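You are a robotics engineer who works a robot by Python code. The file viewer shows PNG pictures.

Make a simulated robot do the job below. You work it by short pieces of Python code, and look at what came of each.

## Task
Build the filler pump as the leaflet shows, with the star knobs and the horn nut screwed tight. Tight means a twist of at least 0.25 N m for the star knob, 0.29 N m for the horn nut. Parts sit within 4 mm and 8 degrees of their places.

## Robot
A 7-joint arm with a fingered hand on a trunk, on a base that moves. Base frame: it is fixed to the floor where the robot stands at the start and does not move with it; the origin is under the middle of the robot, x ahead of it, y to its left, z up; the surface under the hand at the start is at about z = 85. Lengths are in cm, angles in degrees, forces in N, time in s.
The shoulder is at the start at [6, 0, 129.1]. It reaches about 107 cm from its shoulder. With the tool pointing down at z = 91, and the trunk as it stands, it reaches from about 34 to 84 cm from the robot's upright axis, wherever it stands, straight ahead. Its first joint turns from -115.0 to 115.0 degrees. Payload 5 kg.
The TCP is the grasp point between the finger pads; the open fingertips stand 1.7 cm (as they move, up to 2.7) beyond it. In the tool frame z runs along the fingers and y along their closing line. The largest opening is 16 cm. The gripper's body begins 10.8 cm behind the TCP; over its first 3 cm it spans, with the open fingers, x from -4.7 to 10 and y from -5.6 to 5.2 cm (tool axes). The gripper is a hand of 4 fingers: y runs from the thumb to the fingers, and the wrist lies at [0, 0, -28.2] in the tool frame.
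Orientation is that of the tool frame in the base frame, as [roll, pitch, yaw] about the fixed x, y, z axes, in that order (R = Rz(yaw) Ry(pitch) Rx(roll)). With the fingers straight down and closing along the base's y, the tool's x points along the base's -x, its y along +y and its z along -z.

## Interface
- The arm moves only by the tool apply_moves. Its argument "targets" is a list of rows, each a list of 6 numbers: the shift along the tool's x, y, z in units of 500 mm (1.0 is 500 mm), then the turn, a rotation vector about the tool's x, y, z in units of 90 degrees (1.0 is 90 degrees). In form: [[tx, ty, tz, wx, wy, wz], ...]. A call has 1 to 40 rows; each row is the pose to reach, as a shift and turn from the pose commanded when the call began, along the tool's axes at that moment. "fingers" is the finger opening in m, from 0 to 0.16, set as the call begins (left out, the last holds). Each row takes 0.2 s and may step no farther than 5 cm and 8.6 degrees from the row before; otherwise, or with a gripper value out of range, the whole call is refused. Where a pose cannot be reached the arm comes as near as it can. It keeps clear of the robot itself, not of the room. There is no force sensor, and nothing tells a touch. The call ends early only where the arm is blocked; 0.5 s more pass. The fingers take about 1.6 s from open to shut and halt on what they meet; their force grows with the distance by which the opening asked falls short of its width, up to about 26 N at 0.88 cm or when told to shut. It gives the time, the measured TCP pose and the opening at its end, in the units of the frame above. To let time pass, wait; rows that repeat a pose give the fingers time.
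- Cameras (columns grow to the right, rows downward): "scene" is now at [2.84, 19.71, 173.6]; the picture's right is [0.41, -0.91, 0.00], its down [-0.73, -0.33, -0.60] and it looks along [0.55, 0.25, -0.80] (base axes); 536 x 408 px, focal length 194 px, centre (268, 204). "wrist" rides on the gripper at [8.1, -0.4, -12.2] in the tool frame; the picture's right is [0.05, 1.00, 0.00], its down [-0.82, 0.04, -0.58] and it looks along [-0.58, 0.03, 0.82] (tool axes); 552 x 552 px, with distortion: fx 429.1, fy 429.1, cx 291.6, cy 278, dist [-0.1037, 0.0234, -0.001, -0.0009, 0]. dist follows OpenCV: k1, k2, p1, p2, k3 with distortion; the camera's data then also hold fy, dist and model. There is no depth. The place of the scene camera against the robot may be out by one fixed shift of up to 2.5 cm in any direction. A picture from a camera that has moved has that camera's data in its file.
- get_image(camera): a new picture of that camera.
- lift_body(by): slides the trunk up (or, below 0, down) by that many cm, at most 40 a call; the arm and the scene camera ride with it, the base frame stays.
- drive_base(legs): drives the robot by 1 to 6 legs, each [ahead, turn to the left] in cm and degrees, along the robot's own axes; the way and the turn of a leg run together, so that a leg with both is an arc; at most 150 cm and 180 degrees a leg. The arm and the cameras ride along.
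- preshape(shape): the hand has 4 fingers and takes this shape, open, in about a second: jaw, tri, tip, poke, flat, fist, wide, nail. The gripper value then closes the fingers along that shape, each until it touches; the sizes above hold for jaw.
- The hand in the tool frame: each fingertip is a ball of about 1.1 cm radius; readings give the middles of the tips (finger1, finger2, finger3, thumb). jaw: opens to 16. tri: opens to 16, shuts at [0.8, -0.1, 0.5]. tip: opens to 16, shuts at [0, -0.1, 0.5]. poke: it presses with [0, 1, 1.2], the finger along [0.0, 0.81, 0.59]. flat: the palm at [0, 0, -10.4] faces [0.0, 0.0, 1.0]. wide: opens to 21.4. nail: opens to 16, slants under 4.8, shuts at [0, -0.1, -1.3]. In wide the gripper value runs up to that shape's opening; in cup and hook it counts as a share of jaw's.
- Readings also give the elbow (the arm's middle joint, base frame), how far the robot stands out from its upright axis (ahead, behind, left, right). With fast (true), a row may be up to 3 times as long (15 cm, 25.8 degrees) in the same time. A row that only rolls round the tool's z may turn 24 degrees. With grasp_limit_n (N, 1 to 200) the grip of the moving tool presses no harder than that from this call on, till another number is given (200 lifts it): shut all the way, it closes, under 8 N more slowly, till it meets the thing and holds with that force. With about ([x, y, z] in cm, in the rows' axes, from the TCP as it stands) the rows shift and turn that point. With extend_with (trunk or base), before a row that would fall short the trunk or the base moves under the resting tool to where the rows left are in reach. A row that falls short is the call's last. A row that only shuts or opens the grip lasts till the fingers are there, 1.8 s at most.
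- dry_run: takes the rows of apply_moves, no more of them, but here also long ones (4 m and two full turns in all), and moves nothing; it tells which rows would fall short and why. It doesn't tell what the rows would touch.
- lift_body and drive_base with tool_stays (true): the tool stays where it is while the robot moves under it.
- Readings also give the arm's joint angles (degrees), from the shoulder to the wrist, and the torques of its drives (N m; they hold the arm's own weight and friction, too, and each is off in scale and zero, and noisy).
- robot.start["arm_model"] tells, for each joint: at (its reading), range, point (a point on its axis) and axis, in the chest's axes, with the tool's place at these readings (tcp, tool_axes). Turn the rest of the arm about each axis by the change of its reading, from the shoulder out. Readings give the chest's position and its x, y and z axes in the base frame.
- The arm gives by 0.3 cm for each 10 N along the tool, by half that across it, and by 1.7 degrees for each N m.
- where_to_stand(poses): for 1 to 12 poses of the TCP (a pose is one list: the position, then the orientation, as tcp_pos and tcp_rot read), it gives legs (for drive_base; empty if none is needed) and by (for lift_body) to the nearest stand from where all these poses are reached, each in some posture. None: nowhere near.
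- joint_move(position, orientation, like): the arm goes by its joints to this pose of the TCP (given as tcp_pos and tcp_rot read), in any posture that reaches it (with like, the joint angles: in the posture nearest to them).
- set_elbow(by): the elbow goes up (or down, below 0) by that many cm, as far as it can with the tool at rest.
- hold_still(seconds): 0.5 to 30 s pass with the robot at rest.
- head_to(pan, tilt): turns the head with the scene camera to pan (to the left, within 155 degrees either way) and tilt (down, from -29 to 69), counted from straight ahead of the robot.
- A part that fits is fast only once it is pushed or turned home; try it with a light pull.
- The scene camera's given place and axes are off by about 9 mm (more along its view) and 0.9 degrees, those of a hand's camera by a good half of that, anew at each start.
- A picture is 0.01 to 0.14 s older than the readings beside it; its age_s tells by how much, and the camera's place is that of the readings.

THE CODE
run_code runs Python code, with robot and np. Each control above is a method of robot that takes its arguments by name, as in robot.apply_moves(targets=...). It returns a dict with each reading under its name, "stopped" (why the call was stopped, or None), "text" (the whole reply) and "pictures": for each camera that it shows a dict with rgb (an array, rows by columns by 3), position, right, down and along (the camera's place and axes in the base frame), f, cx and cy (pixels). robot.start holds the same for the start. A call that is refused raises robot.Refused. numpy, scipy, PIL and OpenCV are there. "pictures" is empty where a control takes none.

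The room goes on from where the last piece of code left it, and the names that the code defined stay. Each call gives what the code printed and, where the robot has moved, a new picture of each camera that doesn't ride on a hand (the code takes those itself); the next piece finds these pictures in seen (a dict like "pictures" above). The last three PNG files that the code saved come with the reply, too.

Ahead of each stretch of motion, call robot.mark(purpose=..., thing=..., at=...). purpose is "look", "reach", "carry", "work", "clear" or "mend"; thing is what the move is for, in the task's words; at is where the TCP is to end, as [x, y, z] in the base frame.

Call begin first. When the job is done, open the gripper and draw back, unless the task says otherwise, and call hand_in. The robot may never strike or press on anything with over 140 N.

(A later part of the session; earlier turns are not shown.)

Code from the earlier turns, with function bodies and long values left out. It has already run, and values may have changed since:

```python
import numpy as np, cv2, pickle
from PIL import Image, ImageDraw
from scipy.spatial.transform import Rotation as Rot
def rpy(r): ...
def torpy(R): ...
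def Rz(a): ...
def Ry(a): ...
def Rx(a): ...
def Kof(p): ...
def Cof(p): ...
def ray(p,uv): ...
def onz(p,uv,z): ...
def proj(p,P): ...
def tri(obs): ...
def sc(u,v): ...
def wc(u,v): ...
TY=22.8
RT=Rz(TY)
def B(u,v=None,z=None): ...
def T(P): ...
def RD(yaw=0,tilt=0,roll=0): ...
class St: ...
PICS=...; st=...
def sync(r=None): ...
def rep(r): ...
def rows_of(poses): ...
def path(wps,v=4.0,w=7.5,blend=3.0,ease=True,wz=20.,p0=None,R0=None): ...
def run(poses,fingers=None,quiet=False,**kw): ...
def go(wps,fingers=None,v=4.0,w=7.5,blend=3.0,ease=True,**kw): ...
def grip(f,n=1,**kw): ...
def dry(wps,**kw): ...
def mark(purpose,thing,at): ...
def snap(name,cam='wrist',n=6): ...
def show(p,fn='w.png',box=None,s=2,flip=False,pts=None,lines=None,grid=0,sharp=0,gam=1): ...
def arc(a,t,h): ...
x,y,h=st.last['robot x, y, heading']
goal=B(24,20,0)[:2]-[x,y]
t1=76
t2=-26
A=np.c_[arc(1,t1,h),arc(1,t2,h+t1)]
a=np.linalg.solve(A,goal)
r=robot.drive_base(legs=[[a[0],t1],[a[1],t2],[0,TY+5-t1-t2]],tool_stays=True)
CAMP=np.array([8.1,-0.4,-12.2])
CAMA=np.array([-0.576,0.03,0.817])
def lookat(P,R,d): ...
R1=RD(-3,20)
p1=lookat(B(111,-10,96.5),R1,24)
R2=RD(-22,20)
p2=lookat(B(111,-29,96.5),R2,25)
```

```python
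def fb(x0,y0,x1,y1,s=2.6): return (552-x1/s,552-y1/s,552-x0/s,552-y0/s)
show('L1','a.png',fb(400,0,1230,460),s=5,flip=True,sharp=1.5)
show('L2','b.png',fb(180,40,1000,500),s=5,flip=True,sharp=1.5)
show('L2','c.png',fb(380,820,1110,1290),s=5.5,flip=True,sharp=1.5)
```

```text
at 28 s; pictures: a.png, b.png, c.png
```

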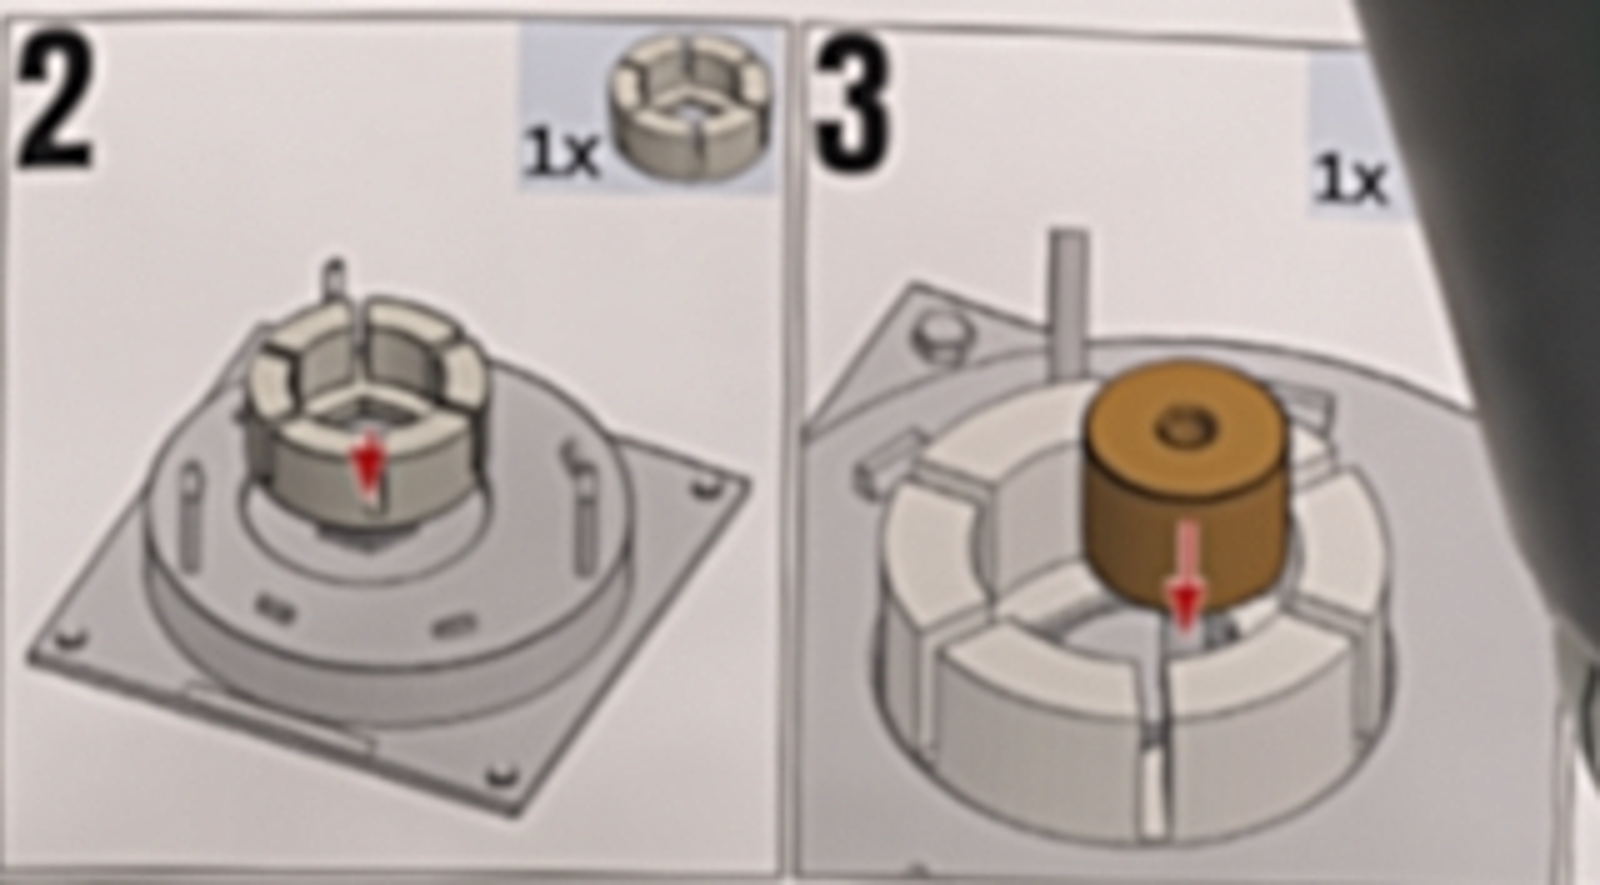

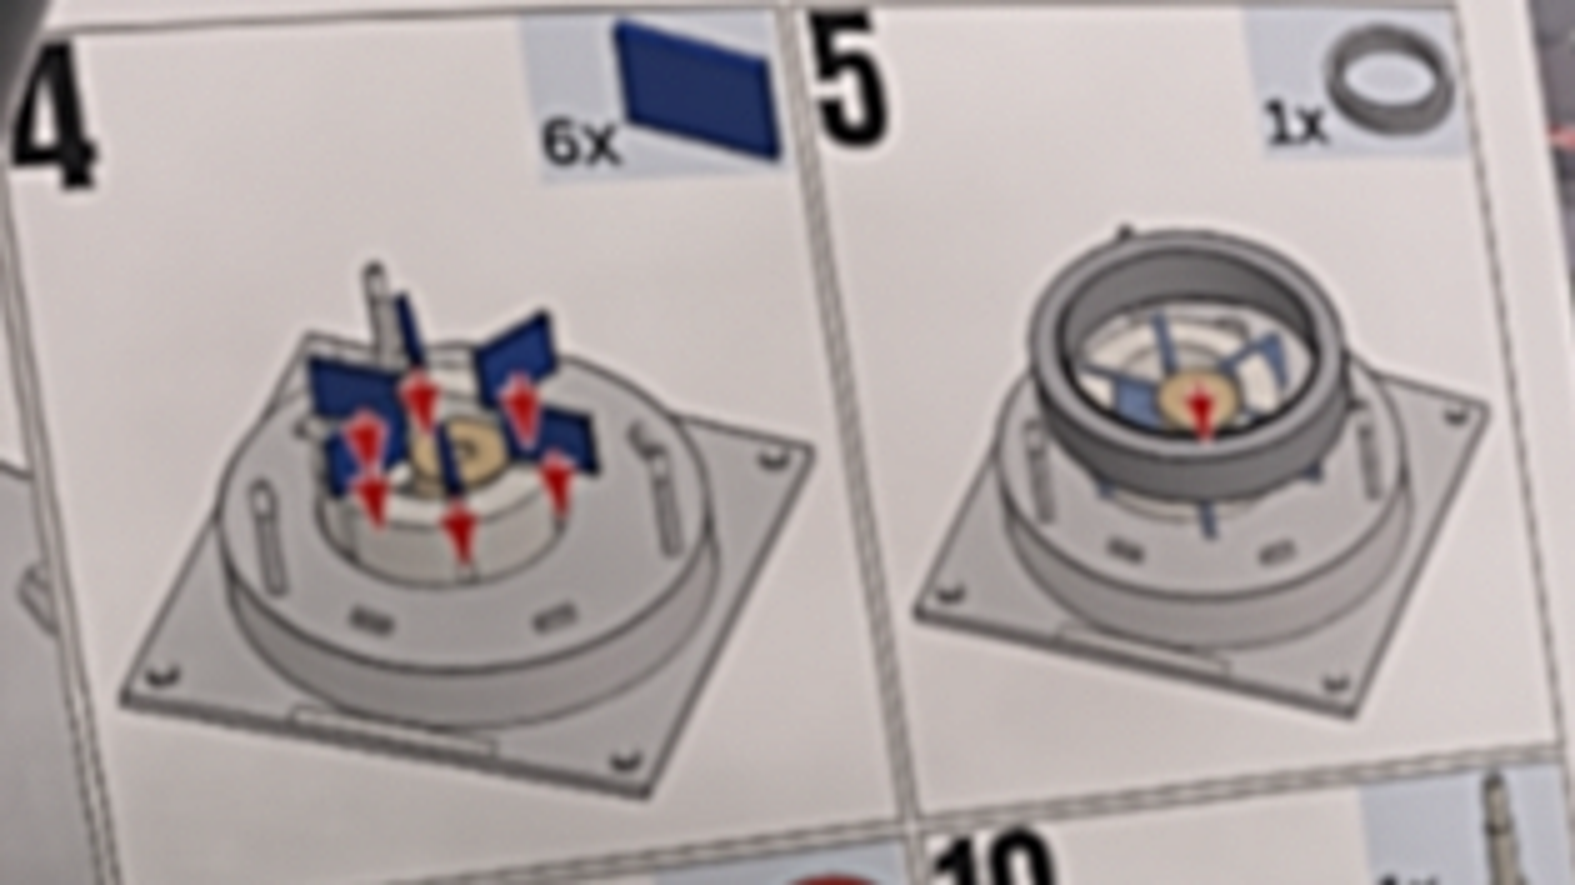

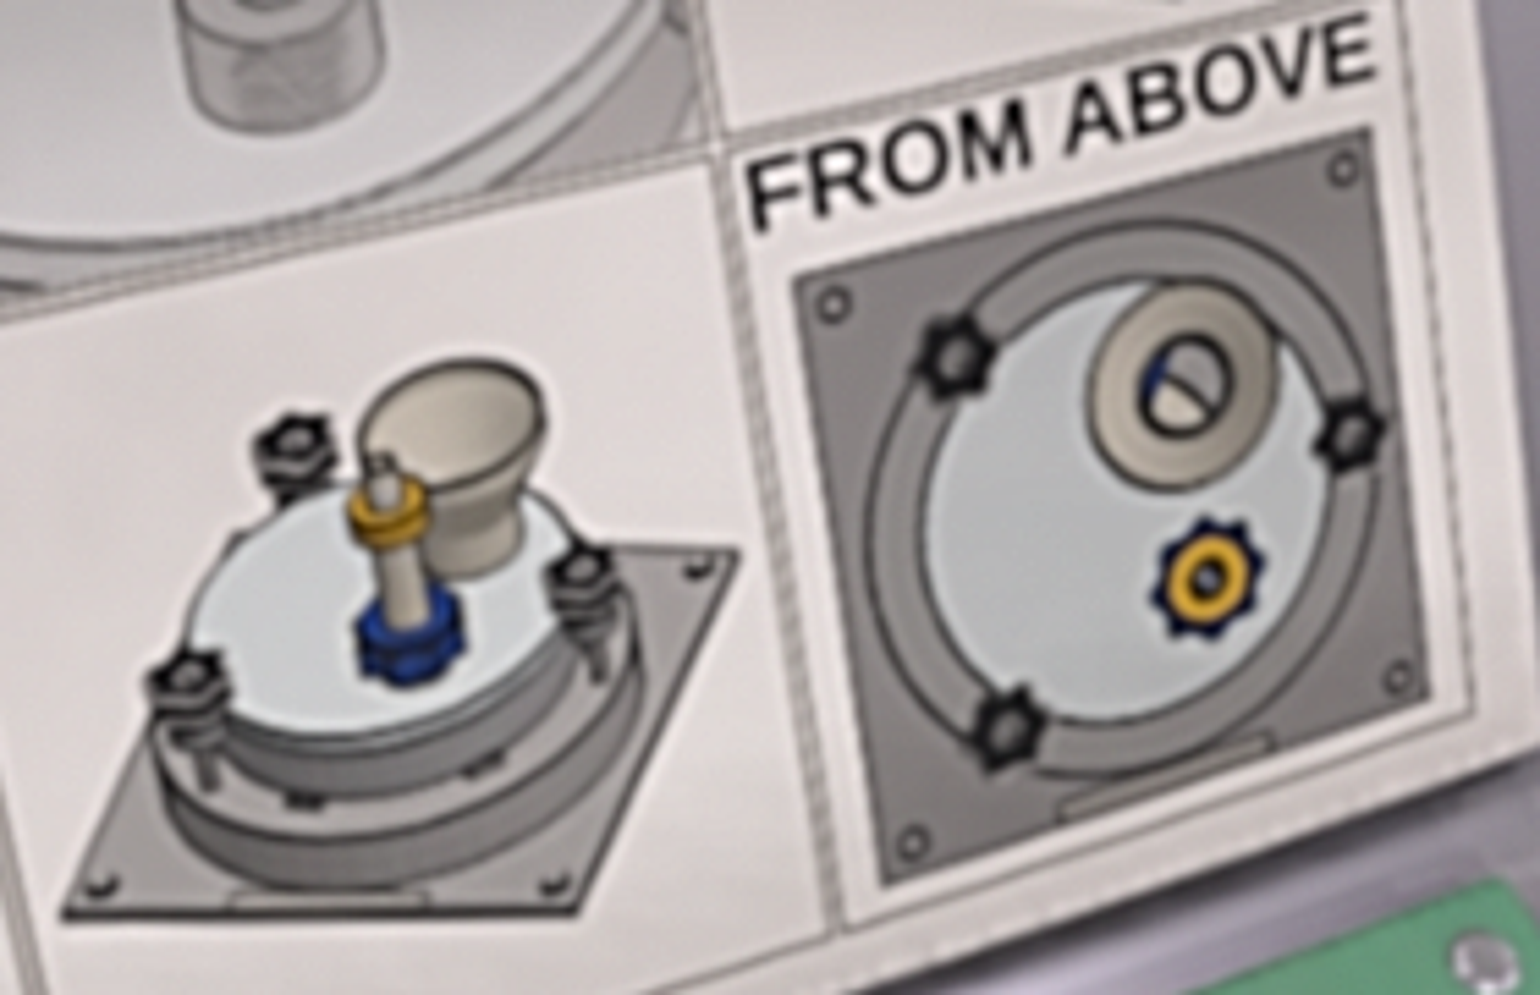

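```python
mark('reach','rotor',B(67,57,100))
go([(B(92,-24,110),RD(-20,8)),(B(76,-16,113),RD(-15,-5))])
snap('w3'); show('w3',flip=True,s=2.6,sharp=0.7)
```

```text
t=30.4 T [ 76.08 -15.89 112.77] err [ 0.08  0.11 -0.23] rot err [-0.32 -0.43  0.02] w 16.0 stop None
   q [  56.2   37.4   19.2   85.7  -35.9   75.1 -123.8] tau [ -0.2  -25.96   2.32 -11.31  -0.1    0.28  -0.2 ]
at 30 s; pictures: scene, w.png
```

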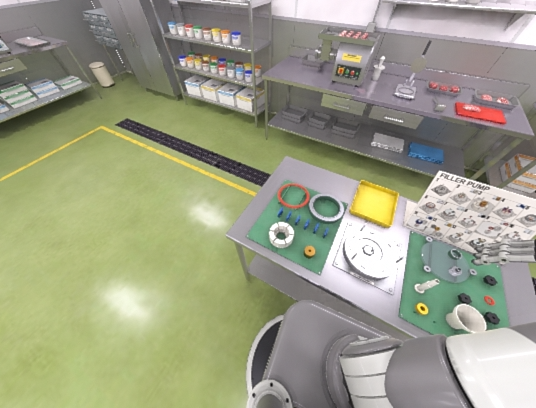

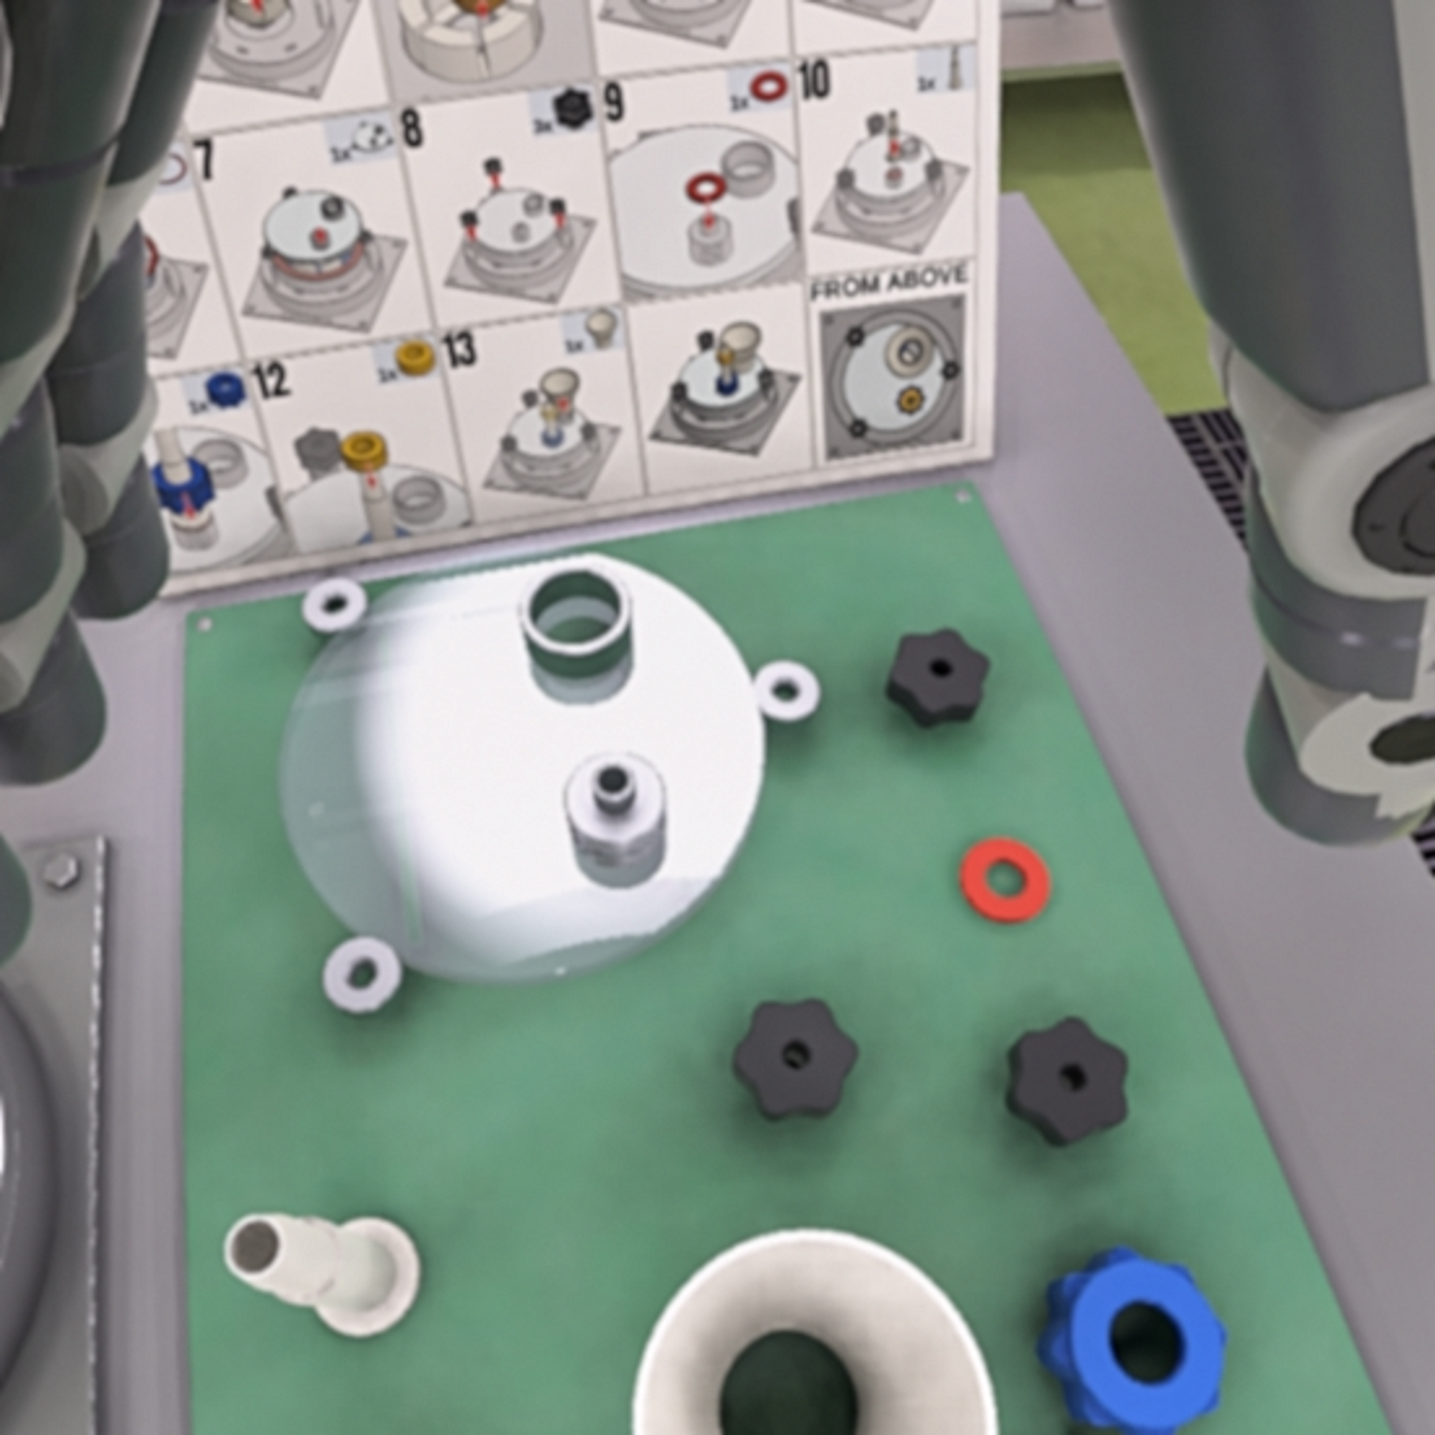

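```python
go([(B(77,14,106),RD(40,-10))])
snap('w4'); show('w4',flip=True,s=2.6,sharp=0.7)
```

```text
t=33.0 T [ 77.12  14.11 105.96] err [ 0.12  0.11 -0.04] rot err [-0.09 -0.2   0.03] w 16.0 stop None
   q [  35.6   33.7   32.1  109.4  -47.1   62.1 -127.5] tau [  1.68 -21.31   3.51  -8.54   0.02   0.27  -0.03]
at 33 s; pictures: scene, w.png
```

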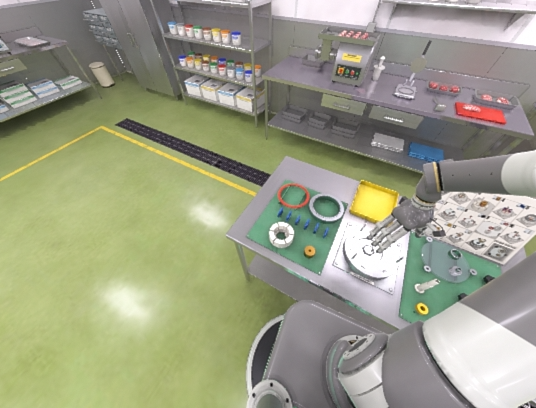

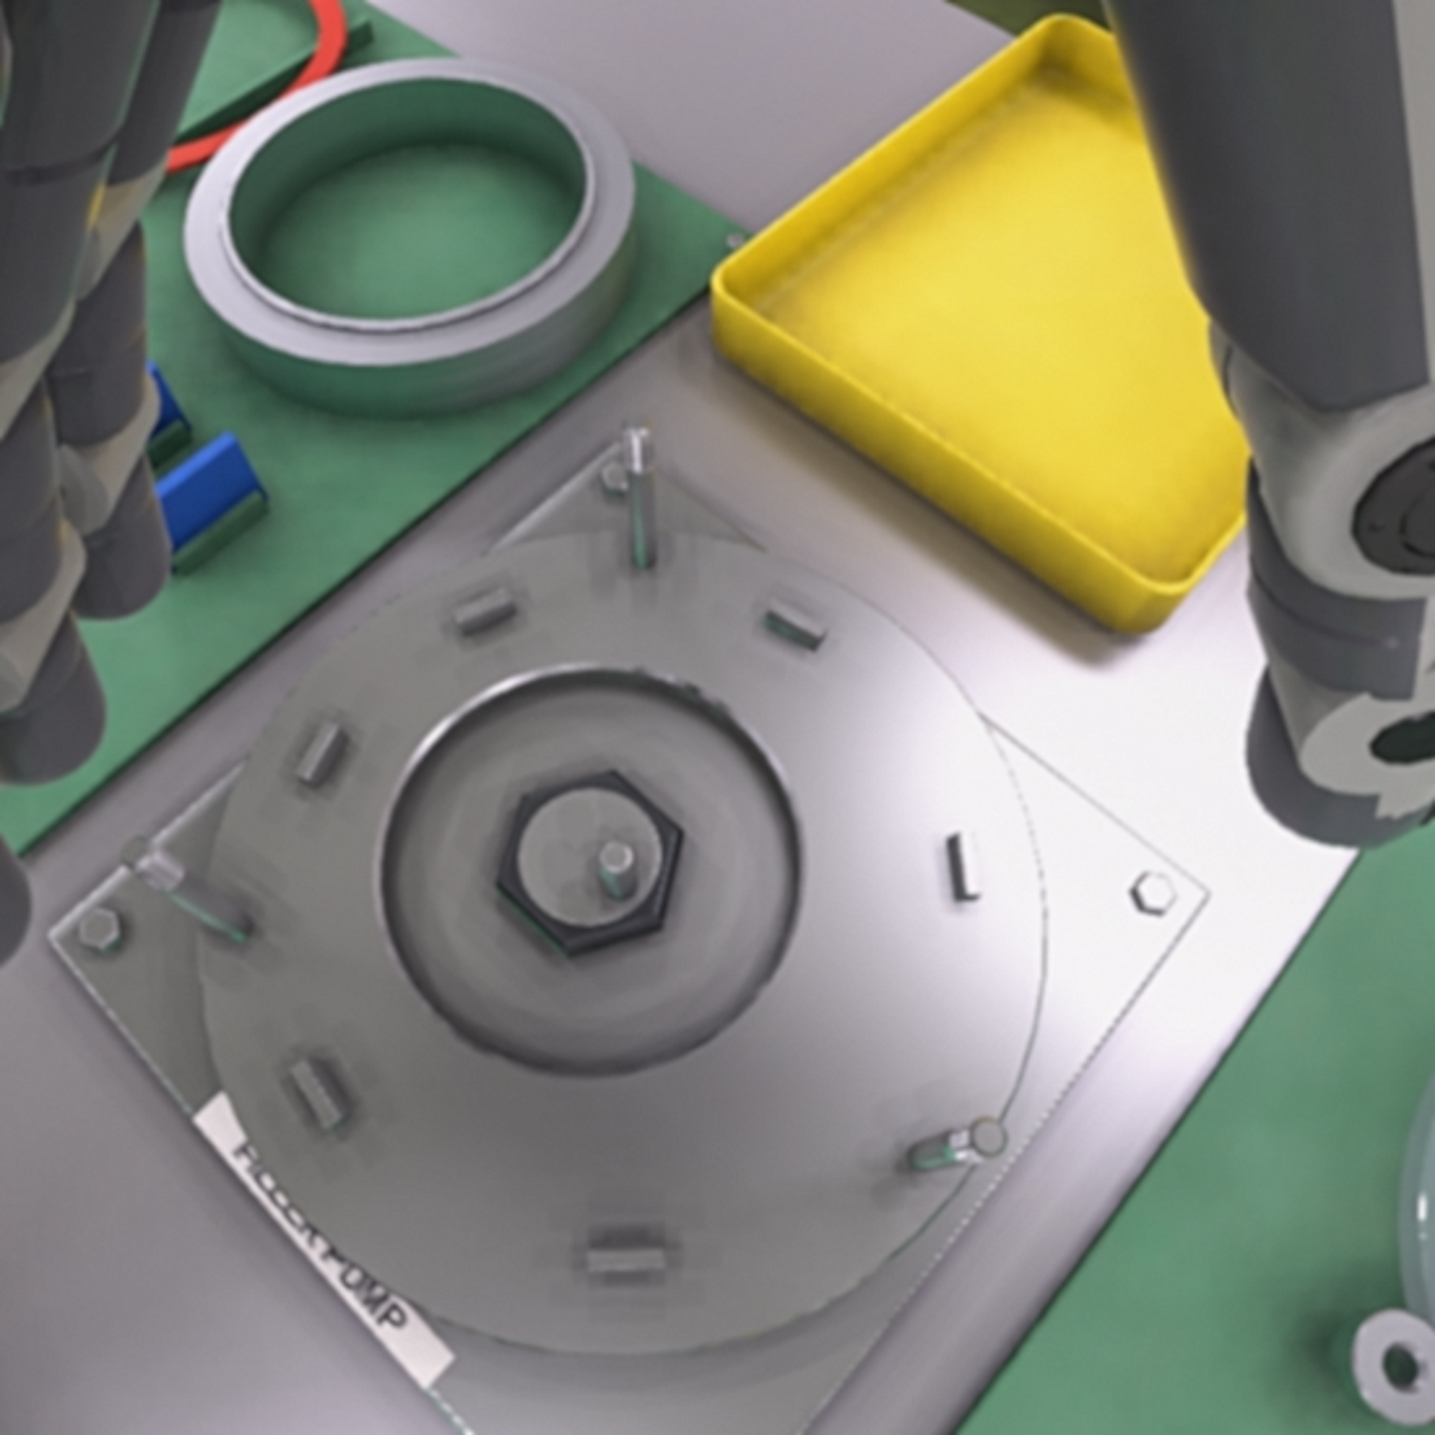

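```python
go([(B(68,50,108),RD(5,-8))])
snap('w5'); show('w5',flip=True,s=2.6,sharp=0.7)
```

```text
t=35.7 T [ 68.19  49.96 107.84] err [ 0.19 -0.04 -0.16] rot err [-0.11  0.09  0.31] w 16.0 stop None
   q [ -0.6  32.5  35.6 108.6 -34.2  61.3 -61.9] tau [  0.28 -21.08   4.72  -9.4    0.19   0.2   -0.06]
at 36 s; pictures: scene, w.png
```

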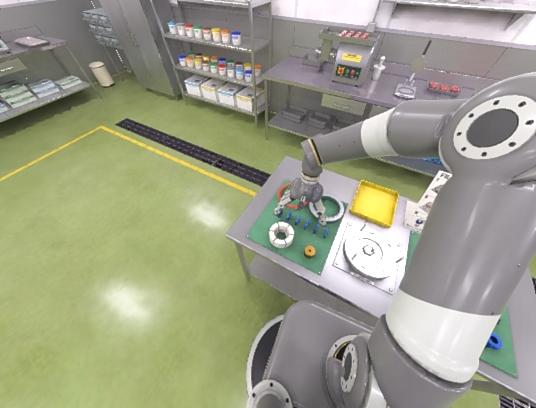

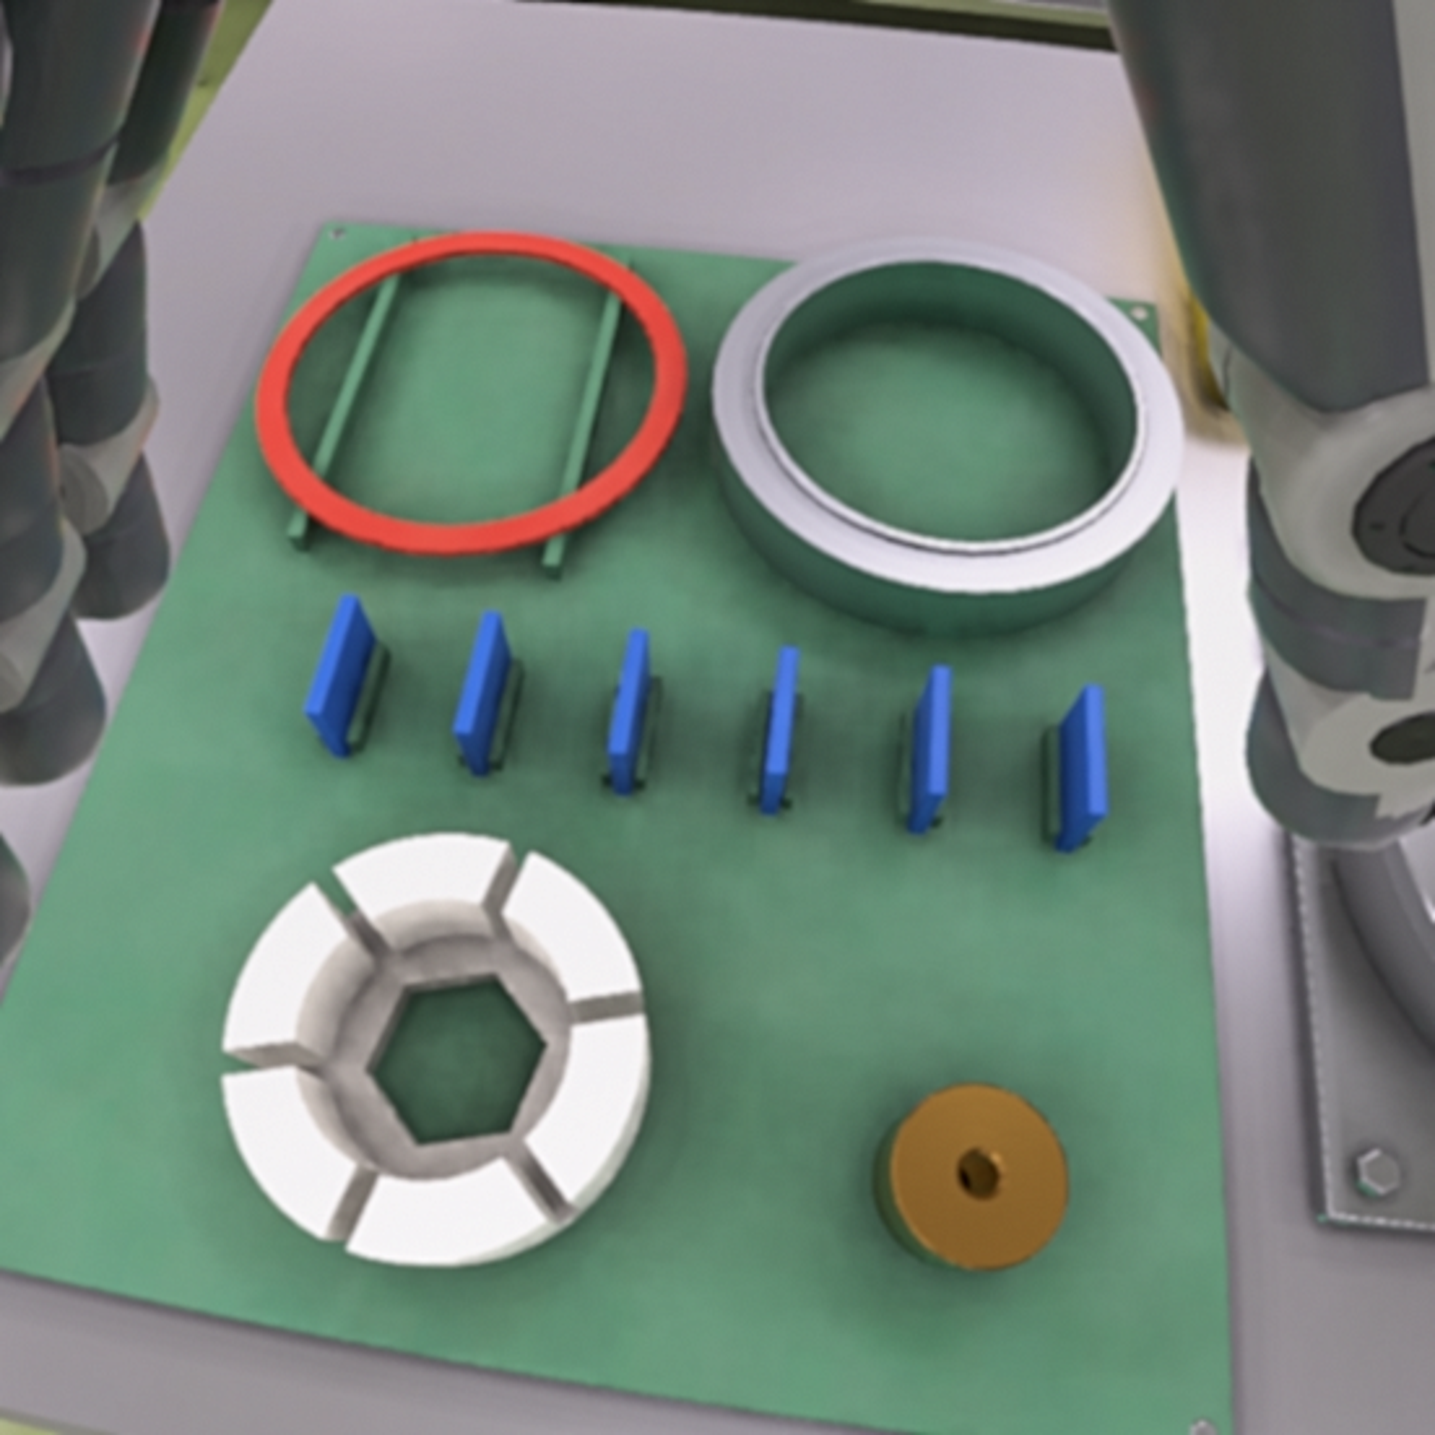

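```python
helpers3=r'''
from scipy.optimize import least_squares
from scipy.ndimage import map_coordinates, gaussian_filter
def fl(X,Y,s=2.6):
    n=int(552*s); return np.array([551.5-(X+.5)*552/n,551.5-(Y+.5)*552/n])
def nf(X,Y,s=2): return np.array([(X+.5)/s-.5,(Y+.5)/s-.5])
def corr(p,he,dv=None):
    "camera with hand-eye correction he (cm, deg in camera axes), in TABLE frame"
    if isinstance(p,str): p=PICS[p]
    C=Cof(p); U,_,Vt=np.linalg.svd(C); C=U@Vt
    o=np.array(p['position'])+C@he[:3]; C=C@Rot.from_rotvec(he[3:6],degrees=True).as_matrix()
    o=T(o);C=RT.T@C
    if dv is not None:
        D=Rot.from_rotvec(dv[3:],degrees=True).as_matrix(); t=T(p['tcp']); o=t+D@(o-t)+dv[:3]; C=D@C
    q=dict(p); q['position']=o; q['right'],q['down'],q['along']=C.T
    return q
def cam(n):
    p=PICS[n]
    return corr(p,HE if p['cam']=='wrist' else HS,DV.get(n))
def fproj(q,P):
    c=(np.array(P,float).reshape(-1,3)-q['position'])@Cof(q); x=c[:,0]/c[:,2];y=c[:,1]/c[:,2]
    if 'dist' in q:
        k1,k2,p1,p2,k3=q['dist']; r=x*x+y*y; f=1+k1*r+k2*r*r
        x,y=x*f+2*p1*x*y+p2*(r+2*x*x),y*f+p1*(r+2*y*y)+2*p2*x*y
    return np.c_[q['f']*x+q['cx'],q.get('fy',q['f'])*y+q['cy']]
def circ(c,r,n=90,a0=0,a1=360):
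    a=np.radians(np.linspace(a0,a1,n)); return np.c_[c[0]+r*np.cos(a),c[1]+r*np.sin(a),np.full(n,c[2])]
def montage(items,fn='m.png',h=14,s=7,cols=8,sharp=0.7):
    "items: (picname,label,uv,[extra pts]); patches flipped like the views"
    W=2*h*s; rows=(len(items)+cols-1)//cols; M=Image.new('RGB',(cols*(W+2),rows*(W+2)))
    for i,it in enumerate(items):
        n,lab,uv=it[:3]; im=PICS[n]['rgb'].astype(np.float32); im=im+sharp*(im-cv2.GaussianBlur(im,(0,0),1.3))
        g=(np.arange(W)-(W-1)/2)/s; X,Y=np.meshgrid(uv[0]-g,uv[1]-g)
        P=cv2.remap(im,X.astype(np.float32),Y.astype(np.float32),cv2.INTER_CUBIC)
        lo,hi=np.percentile(P,[0.5,99.5]); P=np.clip((P-lo)/(hi-lo+1)*235+10,0,255).astype(np.uint8)
        I=Image.fromarray(P); d=ImageDraw.Draw(I); c=(W-1)/2
        d.line([(c-4,c),(c+4,c)],fill=(255,0,0));d.line([(c,c-4),(c,c+4)],fill=(255,0,0)); d.text((2,2),n+' '+lab,fill=(255,255,0))
        if len(it)>3:
            for q in np.array(it[3]).reshape(-1,2):
                x,y=c-(q[0]-uv[0])*s,c-(q[1]-uv[1])*s; d.ellipse([x-1,y-1,x+1,y+1],fill=(0,255,255))
        M.paste(I,((i%cols)*(W+2),(i//cols)*(W+2)))
    M.save(fn)
'''
open('h3.py','w').write(helpers3); exec(helpers3)
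HE=np.zeros(6);HS=np.zeros(6);DV={}
OBS={}
def add(n,f,**k):
    for a,b in k.items(): OBS[(n,a)]=f(*b)
add('w0',nf,bNL=(681,366),bNR=(322,487),bFL=(771,654),bFR=(475,731),mLnr=(739,201),mLfr=(871,745),brass=(921,281),lugNL=(287,722),lugFL=(391,850),horn=(181,719),inlet=(263,863),spig=(196,812))
f2=lambda x,y:fl(x,y,2)
add('w1',f2,bFL=(184,669),bFR=(574,690),mLfr=(161,509),mRfl=(658,543),lugFL=(766,552),lugNL=(801,806),lugR=(1074,677),spig=(993,716),horn=(861,973),pin=(325,853),sR=(558,840))
add('w2',f2,bFL=(177,667),bFR=(566,686),mLfr=(153,505),mRfl=(650,539),lugFL=(758,548),lugNL=(792,802),lugR=(1064,672),spig=(984,712),horn=(851,968),pin=(317,848),sR=(549,835),inlet=(936,585))
add('w3',fl,bFR=(60,870),mRfl=(205,624),mRfr=(963,496),lugFL=(335,603),lugNL=(362,973),lugR=(787,690),spig=(613,779),inlet=(576,610),horn=(254,1245))
add('w4',fl,bFL=(615,476),bFR=(1154,891),bNL=(98,928),mLfr=(737,240),lugNL=(1403,1365),pin=(617,857),sR=(988,1137))
add('w5',fl,bNL=(1380,1169),mLfr=(1139,313),mLnr=(1203,1429),brass=(980,1173))
add('L1',fl,mRfl=(178,1417)); add('L2',fl,mRfr=(1084,1276))
del OBS[('w0','bNR')]
def BA():
    global HE,DV,PT
    names=sorted({a for n,a in OBS}); views=sorted({n for n,a in OBS})
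    X0=[tri([(cam(n),uv) for (n,b),uv in OBS.items() if b==a])[0] for a in names]
    def res(x,full=False):
        he=x[:6]; dv=x[6:6+6*len(views)].reshape(-1,6); X=x[6+6*len(views):].reshape(-1,3)
        cs={n:corr(n,he,dv[i]) for i,n in enumerate(views)}
        r=[fproj(cs[n],X[names.index(a)])[0]-uv for (n,a),uv in OBS.items()]
        if full: return r
        return np.r_[np.ravel(r)/0.4,he/np.r_[[.35]*3,[.35]*3],(dv/np.r_[[.03]*3,[.08]*3]).ravel()]
    s=least_squares(res,np.r_[HE,np.zeros(6*len(views)),np.ravel(X0)],loss='soft_l1',f_scale=2)
    x=s.x; HE=x[:6]; DV={n:x[6+6*i:12+6*i] for i,n in enumerate(views)}; PT=dict(zip(names,x[6+6*len(views):].reshape(-1,3)))
    cov=np.linalg.inv(s.jac.T@s.jac); print('HE',HE,'sd',np.sqrt(np.diag(cov))[:6],'cost',s.cost)
    for n in views: print(n,DV[n])
    for k,r in zip(OBS,res(x,True)):
        if np.abs(r).max()>0.7: print('  big',k,r)
    for a in names: print(a,PT[a])
BA()
montage([(n,a,uv,fproj(cam(n),PT[a])) for (n,a),uv in OBS.items()],cols=8)
```

```text
HE [-0.   -0.27  0.1   0.01 -0.32  0.23] sd [0.09 0.14 0.14 0.1  0.08 0.07] cost 40.48844020159509
L1 [ 0.01 -0.01 -0.   -0.03 -0.02 -0.01]
L2 [-0.    0.01 -0.    0.02 -0.   -0.  ]
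w0 [-0.    0.01  0.01 -0.   -0.02 -0.02]
w1 [ 0.   -0.02  0.02 -0.05 -0.03  0.07]
w2 [-0.01 -0.   -0.03  0.03  0.14  0.  ]
w3 [ 0.01  0.01  0.01  0.04 -0.03 -0.01]
w4 [-0.01  0.02 -0.01 -0.    0.   -0.02]
w5 [-0.   -0.01  0.01 -0.04 -0.02 -0.03]
  big ('w0', 'spig') [-0.26  1.24]
  big ('w1', 'bFL') [ 0.02 -1.4 ]
  big ('w2', 'inlet') [ 0.31 -1.1 ]
  big ('w3', 'inlet') [-0.    1.04]
  big ('w4', 'bFL') [-0.84  0.34]
  big ('w4', 'mLfr') [ 0.75 -0.37]
bFL [89.62 28.4  86.34]
bFR [89.62  5.45 86.11]
bNL [66.72 28.47 86.41]
brass [65.06 41.26 89.32]
horn [73.09 -4.99 96.56]
inlet [ 95.08 -16.2   89.45]
lugFL [98.73 -6.4  87.78]
lugNL [82.55 -6.32 87.79]
lugR [ 90.64 -23.81  87.58]
mLfr [102.14  33.64  85.78]
mLnr [59.28 33.89 85.74]
mRfl [100.68  -0.05  85.55]
mRfr [100.69 -35.53  85.32]
pin [78.1  16.91 92.08]
sR [78.03  6.52 96.12]
spig [ 86.49 -16.17  90.87]
at 36 s; pictures: m.png
```

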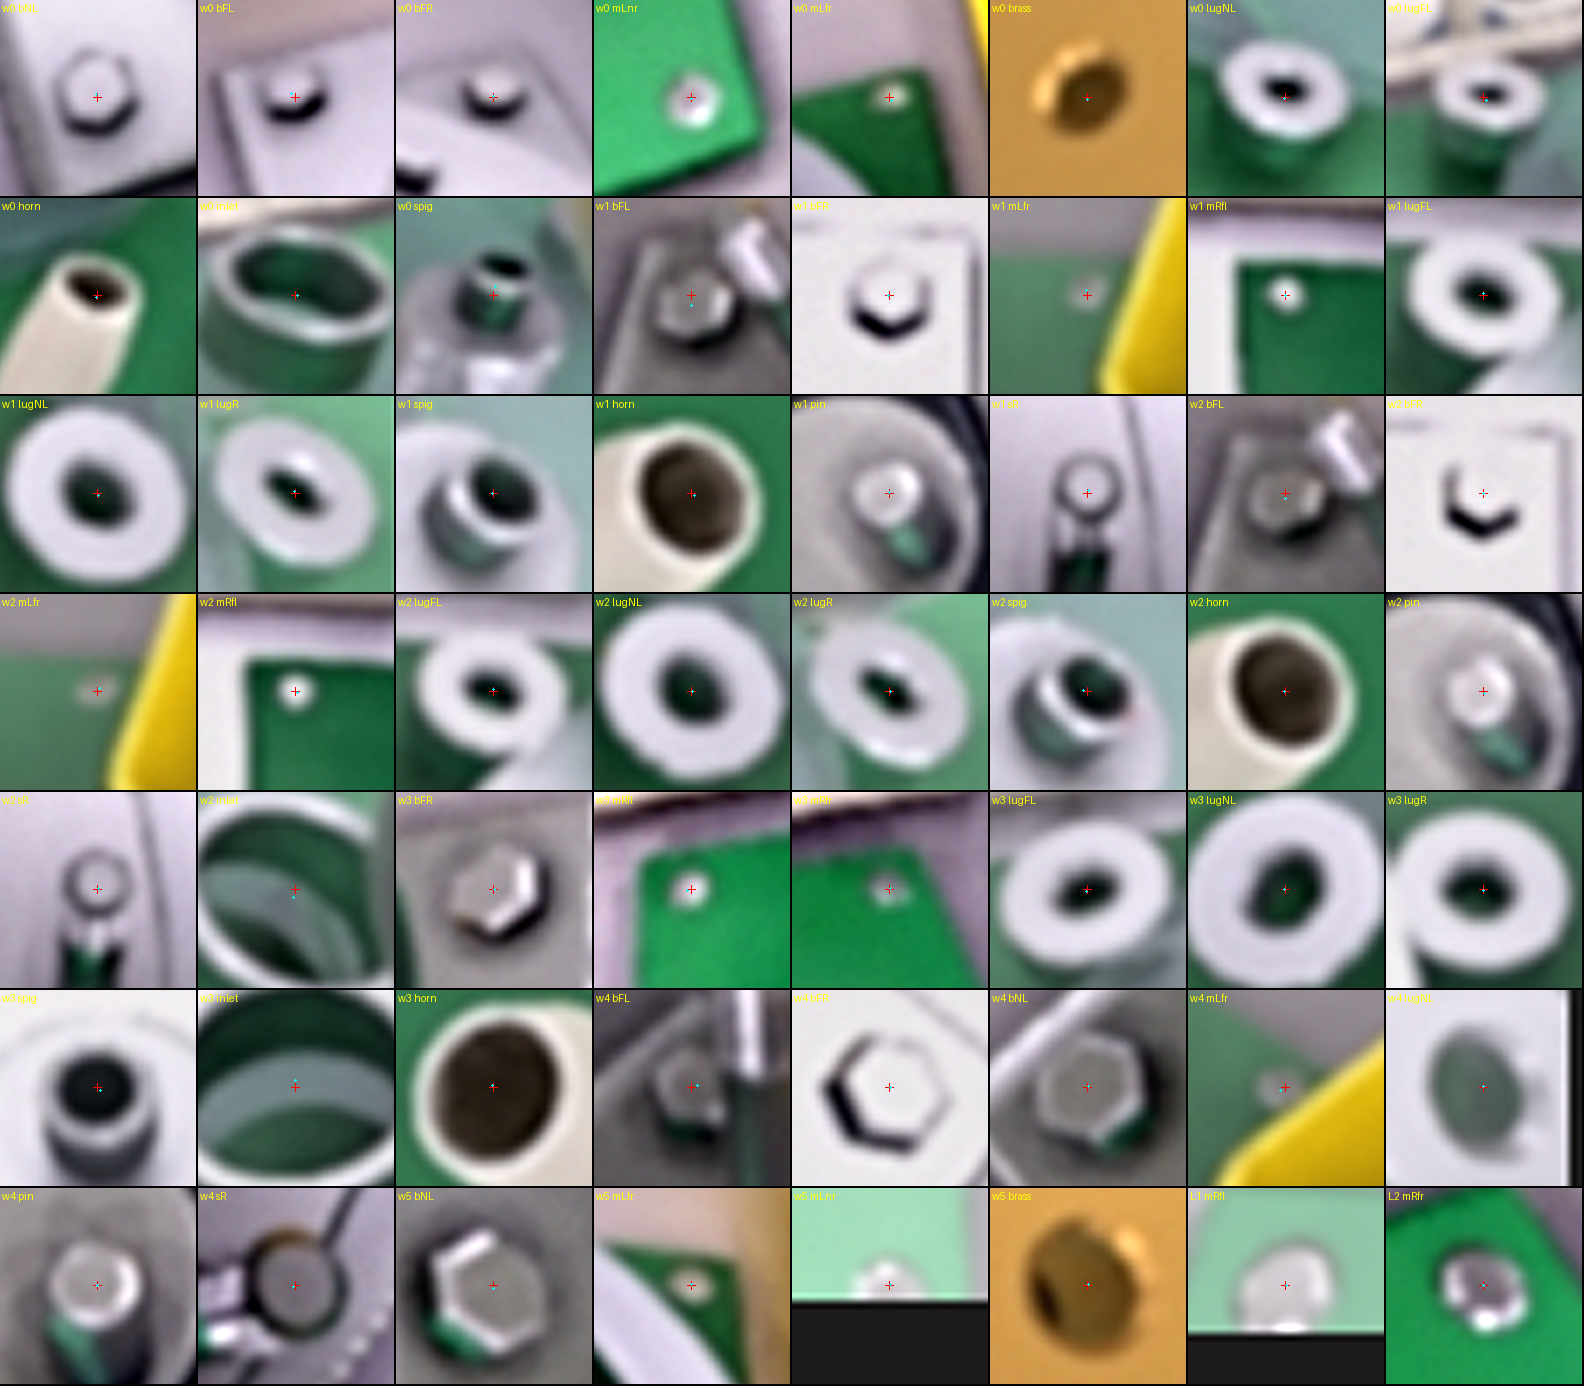

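```python
def adj(n,**k):
    for a,(dx,dy) in k.items(): OBS[(n,a)]=OBS[(n,a)]-np.array([dx,dy])/7.
adj('w0',bNL=(0,-5),bFL=(0,-9),bFR=(1,-11),mLnr=(4,3),mLfr=(2,-1),brass=(-4,-3),lugNL=(1,-7),lugFL=(7,-3),horn=(0,-7),spig=(10,-27))
adj('w1',bFL=(3,8),bFR=(1,-5),mLfr=(0,-2),lugFL=(2,0),lugNL=(0,3),lugR=(0,-1),spig=(9,-4),horn=(3,5),pin=(-2,1),sR=(0,-6))
adj('w2',bFL=(1,5),bFR=(0,-5),lugNL=(2,1),spig=(7,-4),pin=(-3,1),sR=(0,-5))
adj('w3',bFR=(1,-2),lugFL=(0,3),lugNL=(1,2),lugR=(-3,0),spig=(0,2),horn=(1,3),mRfr=(-2,0))
adj('w4',bFL=(2,-2),bFR=(4,0),bNL=(2,0),mLfr=(-3,1),lugNL=(-6,3),pin=(-2,-1))
adj('w5',bNL=(2,5),mLnr=(0,7)); adj('L1',mRfl=(1,3)); adj('L2',mRfr=(1,2))
for n in ('w0','w2','w3'): del OBS[(n,'inlet')]
helpers4=r'''
def edges(n,P,k=3.,sign=0,ch=None,thr=3.,sig=0.7):
    "find image edges near the projected 3D polyline P; returns pixel pts"
    q=cam(n); uv=fproj(q,P); t=np.gradient(uv,axis=0); t/=np.linalg.norm(t,axis=1,keepdims=True); nn=np.c_[t[:,1],-t[:,0]]
    im=PICS[n]['rgb'].astype(float); im=im if ch is None else (im@np.array(ch,float))[...,None]
    g=np.arange(-k-.5,k+.51,.25); out=[]
    pr=np.stack([map_coordinates(gaussian_filter(im[...,c],sig),[uv[:,1,None]+nn[:,1,None]*g,uv[:,0,None]+nn[:,0,None]*g],order=3,mode='nearest') for c in range(im.shape[2])],-1)
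    d=np.gradient(pr,axis=1)*4; m=np.linalg.norm(d,axis=2)/np.sqrt(d.shape[2]) if sign==0 else sign*d.mean(2)
    for i in range(len(uv)):
        j=m[i].argmax()
        if 0<j<len(g)-1 and m[i,j]>thr and 3<uv[i].min() and uv[i].max()<np.array(im.shape[:2]).max()-4:
            a,b,c=m[i,j-1:j+2]; out.append(uv[i]+nn[i]*(g[j]+.25*.5*(a-c)/(a-2*b+c)))
    return np.array(out).reshape(-1,2)
def nray(n,uv):
    p=PICS[n]; return np.c_[cv2.undistortPointsIter(np.array(uv,float).reshape(-1,1,2),Kof(p),np.array(p.get('dist',np.zeros(5)),float),None,None,(3,50,1e-9)).reshape(-1,2),np.ones(len(uv))]
def cres(q,N,c,r):
    "pixel-ish distance of rays N (camera coords) from a level circle"
    v=N@Cof(q).T; o=q['position']; t=(c[2]-o[2])/v[:,2]; X=o+v*t[:,None]; d=X[:,:2]-c[:2]; R=np.linalg.norm(d,axis=1); e=np.c_[d/R[:,None],np.zeros(len(d))]
    vn=v/np.linalg.norm(v,axis=1,keepdims=True); tg=np.c_[-e[:,1],e[:,0],e[:,2]]; nrm=np.cross(vn,tg); nrm/=np.linalg.norm(nrm,axis=1,keepdims=True)
    return (R-r)*np.abs((nrm*e).sum(1))/t*q['f']
CE={};CI={}
def fitc(name,c,r,views,fix={},ks=(4,2.5,1.5),pr=True,**kw):
    "views: {pic:[(a0,a1),...] or None}"
    x=np.r_[c,r].astype(float)
    for k in ks:
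        E={}
        for n,ar in views.items():
            E[n]=np.vstack([edges(n,circ(x[:3],x[3],max(6,int((a1-a0)/4)),a0,a1),k,**kw) for a0,a1 in (ar or [(0,356)])])
        N={n:nray(n,e) for n,e in E.items() if len(e)}; Q={n:cam(n) for n in N}
        f=lambda x:np.r_[np.concatenate([cres(Q[n],N[n],x[:3],x[3]) for n in N]),[(x['uvzr'.index(a)]-b)*1000 for a,b in fix.items()]]
        s=least_squares(f,x,loss='cauchy',f_scale=.4) if not fix else least_squares(f,np.array([fix.get(a,b) for a,b in zip('uvzr',x)]),loss='cauchy',f_scale=.4); x=s.x
    for key in [k for k in CE if k[1]==name]: del CE[key]
    for n in N:
        ok=np.abs(cres(Q[n],N[n],x[:3],x[3]))<0.9; CE[(n,name)]=E[n][ok]
    CI[name]=x
    if pr: print(name,np.round(x,3).tolist(),{n:(len(CE[(n,name)]),len(E[n]),round(float(np.median(np.abs(cres(Q[n],N[n],x[:3],x[3])))),2)) for n in N})
    return x
def c3(n,uvs,z):
    X=onz(cam(n),uvs,z)[:,:2]; A=np.c_[2*X,np.ones(len(X))]; s=np.linalg.lstsq(A,(X**2).sum(1),rcond=None)[0]
    return np.r_[s[:2],z],np.sqrt(s[2]+s[0]**2+s[1]**2)
def over(n,fn='w.png',circles=(),lines=(),pts=None,box=None,s=None,pad=25,**kw):
    q=cam(n); L=[fproj(q,circ(CI[c][:3],CI[c][3]) if isinstance(c,str) else circ(c[:3],c[3])) for c in circles]+[fproj(q,l) for l in lines]
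    pp=None if pts is None else fproj(q,pts)
    if box is None:
        A=np.vstack(L+([pp] if pp is not None else [])); box=np.clip(np.r_[A.min(0)-pad,A.max(0)+pad],0,552)
    s=s or min(8,1200/max(box[2]-box[0],box[3]-box[1]))
    return show(n,fn,box,s,flip=PICS[n]['cam']=='wrist',lines=L,pts=pp,**kw)
def rect(n,c,half,fn='r.png',ppc=70,lines=(),circles=(),grid=1,sharp=0.7,gam=1,yaw=0):
    "top view of plane z=c[2]: u up, v to the left"
    q=cam(n); W=int(2*half*ppc); g=(np.arange(W)-(W-1)/2)/ppc; V,U=np.meshgrid(-g,-g)
    uv=fproj(q,np.c_[U.ravel()+c[0],V.ravel()+c[1],np.full(W*W,c[2])]).astype(np.float32)
    im=PICS[n]['rgb'].astype(np.float32); im=im+sharp*(im-cv2.GaussianBlur(im,(0,0),1.3))
    P=np.clip(cv2.remap(im,uv[:,0].reshape(W,W),uv[:,1].reshape(W,W),cv2.INTER_CUBIC),0,255); I=Image.fromarray((255*(P/255)**gam).astype(np.uint8)); d=ImageDraw.Draw(I)
    tf=lambda p:((W-1)/2-(p[1]-c[1])*ppc,(W-1)/2-(p[0]-c[0])*ppc)
    if grid:
        us=np.arange(np.ceil((c[0]-half)/grid)*grid,c[0]+half,grid); vs=np.arange(np.ceil((c[1]-half)/grid)*grid,c[1]+half,grid)
        for u in us:
            d.text((2,tf((u,0))[1]-5),'%g'%u,fill=(255,0,255))
            for v in vs: x,y=tf((u,v)); d.ellipse([x-1,y-1,x+1,y+1],fill=(255,0,255))
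        for v in vs: d.text((tf((0,v))[0]-6,2),'%g'%v,fill=(255,0,255))
    for l in list(lines)+[circ(k[:3],k[3]) for k in [CI[k] if isinstance(k,str) else k for k in circles]]: d.line([tf(p) for p in l],fill=(255,0,0))
    if fn: I.save(fn)
    return I
def side(ims,fn='m.png'):
    M=Image.new('RGB',(sum(i.width+4 for i in ims),max(i.height for i in ims)));x=0
    for i in ims: M.paste(i,(x,0));x+=i.width+4
    M.save(fn)
SAMEZ=[('bFL','bFR','bNL'),('mLfr','mLnr','mRfl','mRfr'),('lugFL','lugNL','lugR')]
USEC=[]; EXTRA=[]
def BA(verbose=True):
    global HE,DV,PT
    names=sorted({a for n,a in OBS}); ce={k:nray(k[0],e) for k,e in CE.items() if k[1] in USEC and len(e)>3}
    views=sorted({n for n,a in OBS}|{n for n,a in ce}); nv=6+6*len(views); npt=nv+3*len(names)
    X0=[tri([(cam(n),uv) for (n,b),uv in OBS.items() if b==a])[0] for a in names]
    def res(x,full=False):
        he=x[:6]; dv=x[6:nv].reshape(-1,6); X=dict(zip(names,x[nv:npt].reshape(-1,3))); C=dict(zip(USEC,x[npt:].reshape(-1,4)))
        cs={n:corr(n,he,dv[i]) for i,n in enumerate(views)}
        r=[fproj(cs[n],X[a])[0]-uv for (n,a),uv in OBS.items()]
        if full: return r
        rc=[cres(cs[n],N,C[a][:3],C[a][3])/0.3*np.sqrt(min(1,8/len(N))) for (n,a),N in ce.items()]
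        rz=[(X[a][2]-X[g[0]][2])/0.03 for g in SAMEZ for a in g[1:]]
        return np.concatenate([np.ravel(r)/0.4,he/np.r_[[.35]*3,[.35]*3],(dv/np.r_[[.03]*3,[.08]*3]).ravel(),rz]+rc+[np.ravel(f(X,C,he)) for f in EXTRA])
    s=least_squares(res,np.r_[HE,np.ravel([DV.get(n,np.zeros(6)) for n in views]),np.ravel(X0),np.ravel([CI[a] for a in USEC])],loss='soft_l1',f_scale=2)
    x=s.x; HE=x[:6]; DV={n:x[6+6*i:12+6*i] for i,n in enumerate(views)}; PT=dict(zip(names,x[nv:npt].reshape(-1,3))); CI.update(zip(USEC,x[npt:].reshape(-1,4)))
    cov=np.linalg.inv(s.jac.T@s.jac); print('HE',HE,'sd',np.sqrt(np.diag(cov))[:6],'cost',s.cost)
    if verbose:
        for n in views: print(n,DV[n])
        for k,r in zip(OBS,res(x,True)):
            if np.abs(r).max()>0.7: print('  big',k,r)
        for a in names: print(a,PT[a])
    for a in USEC: print(a,CI[a])
'''
open('h4.py','w').write(helpers4); exec(helpers4)
BA()
side([rect(n,[78,17.5,89.5],7,None,55) for n in ('w4','w1')],'a.png')
side([rect('w5',[66.5,57,89.6],6.5,None,55),rect('w5',[66.5,57,86.4],6.5,None,55)],'b.png')
```

```text
HE [ 0.03 -0.16 -0.05  0.16 -0.36  0.23] sd [0.08 0.12 0.14 0.09 0.07 0.07] cost 14.508990661846399
L1 [ 0.01 -0.01  0.   -0.02 -0.03 -0.01]
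L2 [-0.01  0.01 -0.01  0.03  0.02 -0.01]
w0 [-0.01 -0.    0.   -0.01  0.   -0.03]
w1 [ 0.02 -0.02  0.02 -0.07 -0.06  0.05]
w2 [-0.01 -0.   -0.03 -0.01  0.09 -0.03]
w3 [ 0.01  0.02  0.02  0.06 -0.07  0.02]
w4 [-0.01  0.01 -0.01 -0.04  0.04  0.  ]
w5 [ 0.    0.   -0.    0.02 -0.02 -0.01]
bFL [89.53 28.32 86.49]
bFR [89.51  5.4  86.48]
bNL [66.65 28.44 86.49]
brass [65.  41.3 89.5]
horn [73.   -4.99 96.8 ]
lugFL [98.5  -6.41 88.06]
lugNL [82.41 -6.32 88.05]
lugR [ 90.39 -23.65  88.06]
mLfr [102.14  33.63  85.78]
mLnr [59.14 33.87 85.78]
mRfl [100.52  -0.07  85.78]
mRfr [100.41 -35.29  85.77]
pin [78.14 17.02 91.79]
sR [77.96  6.51 96.5 ]
spig [ 86.22 -16.08  91.54]
at 36 s; pictures: a.png, b.png
```

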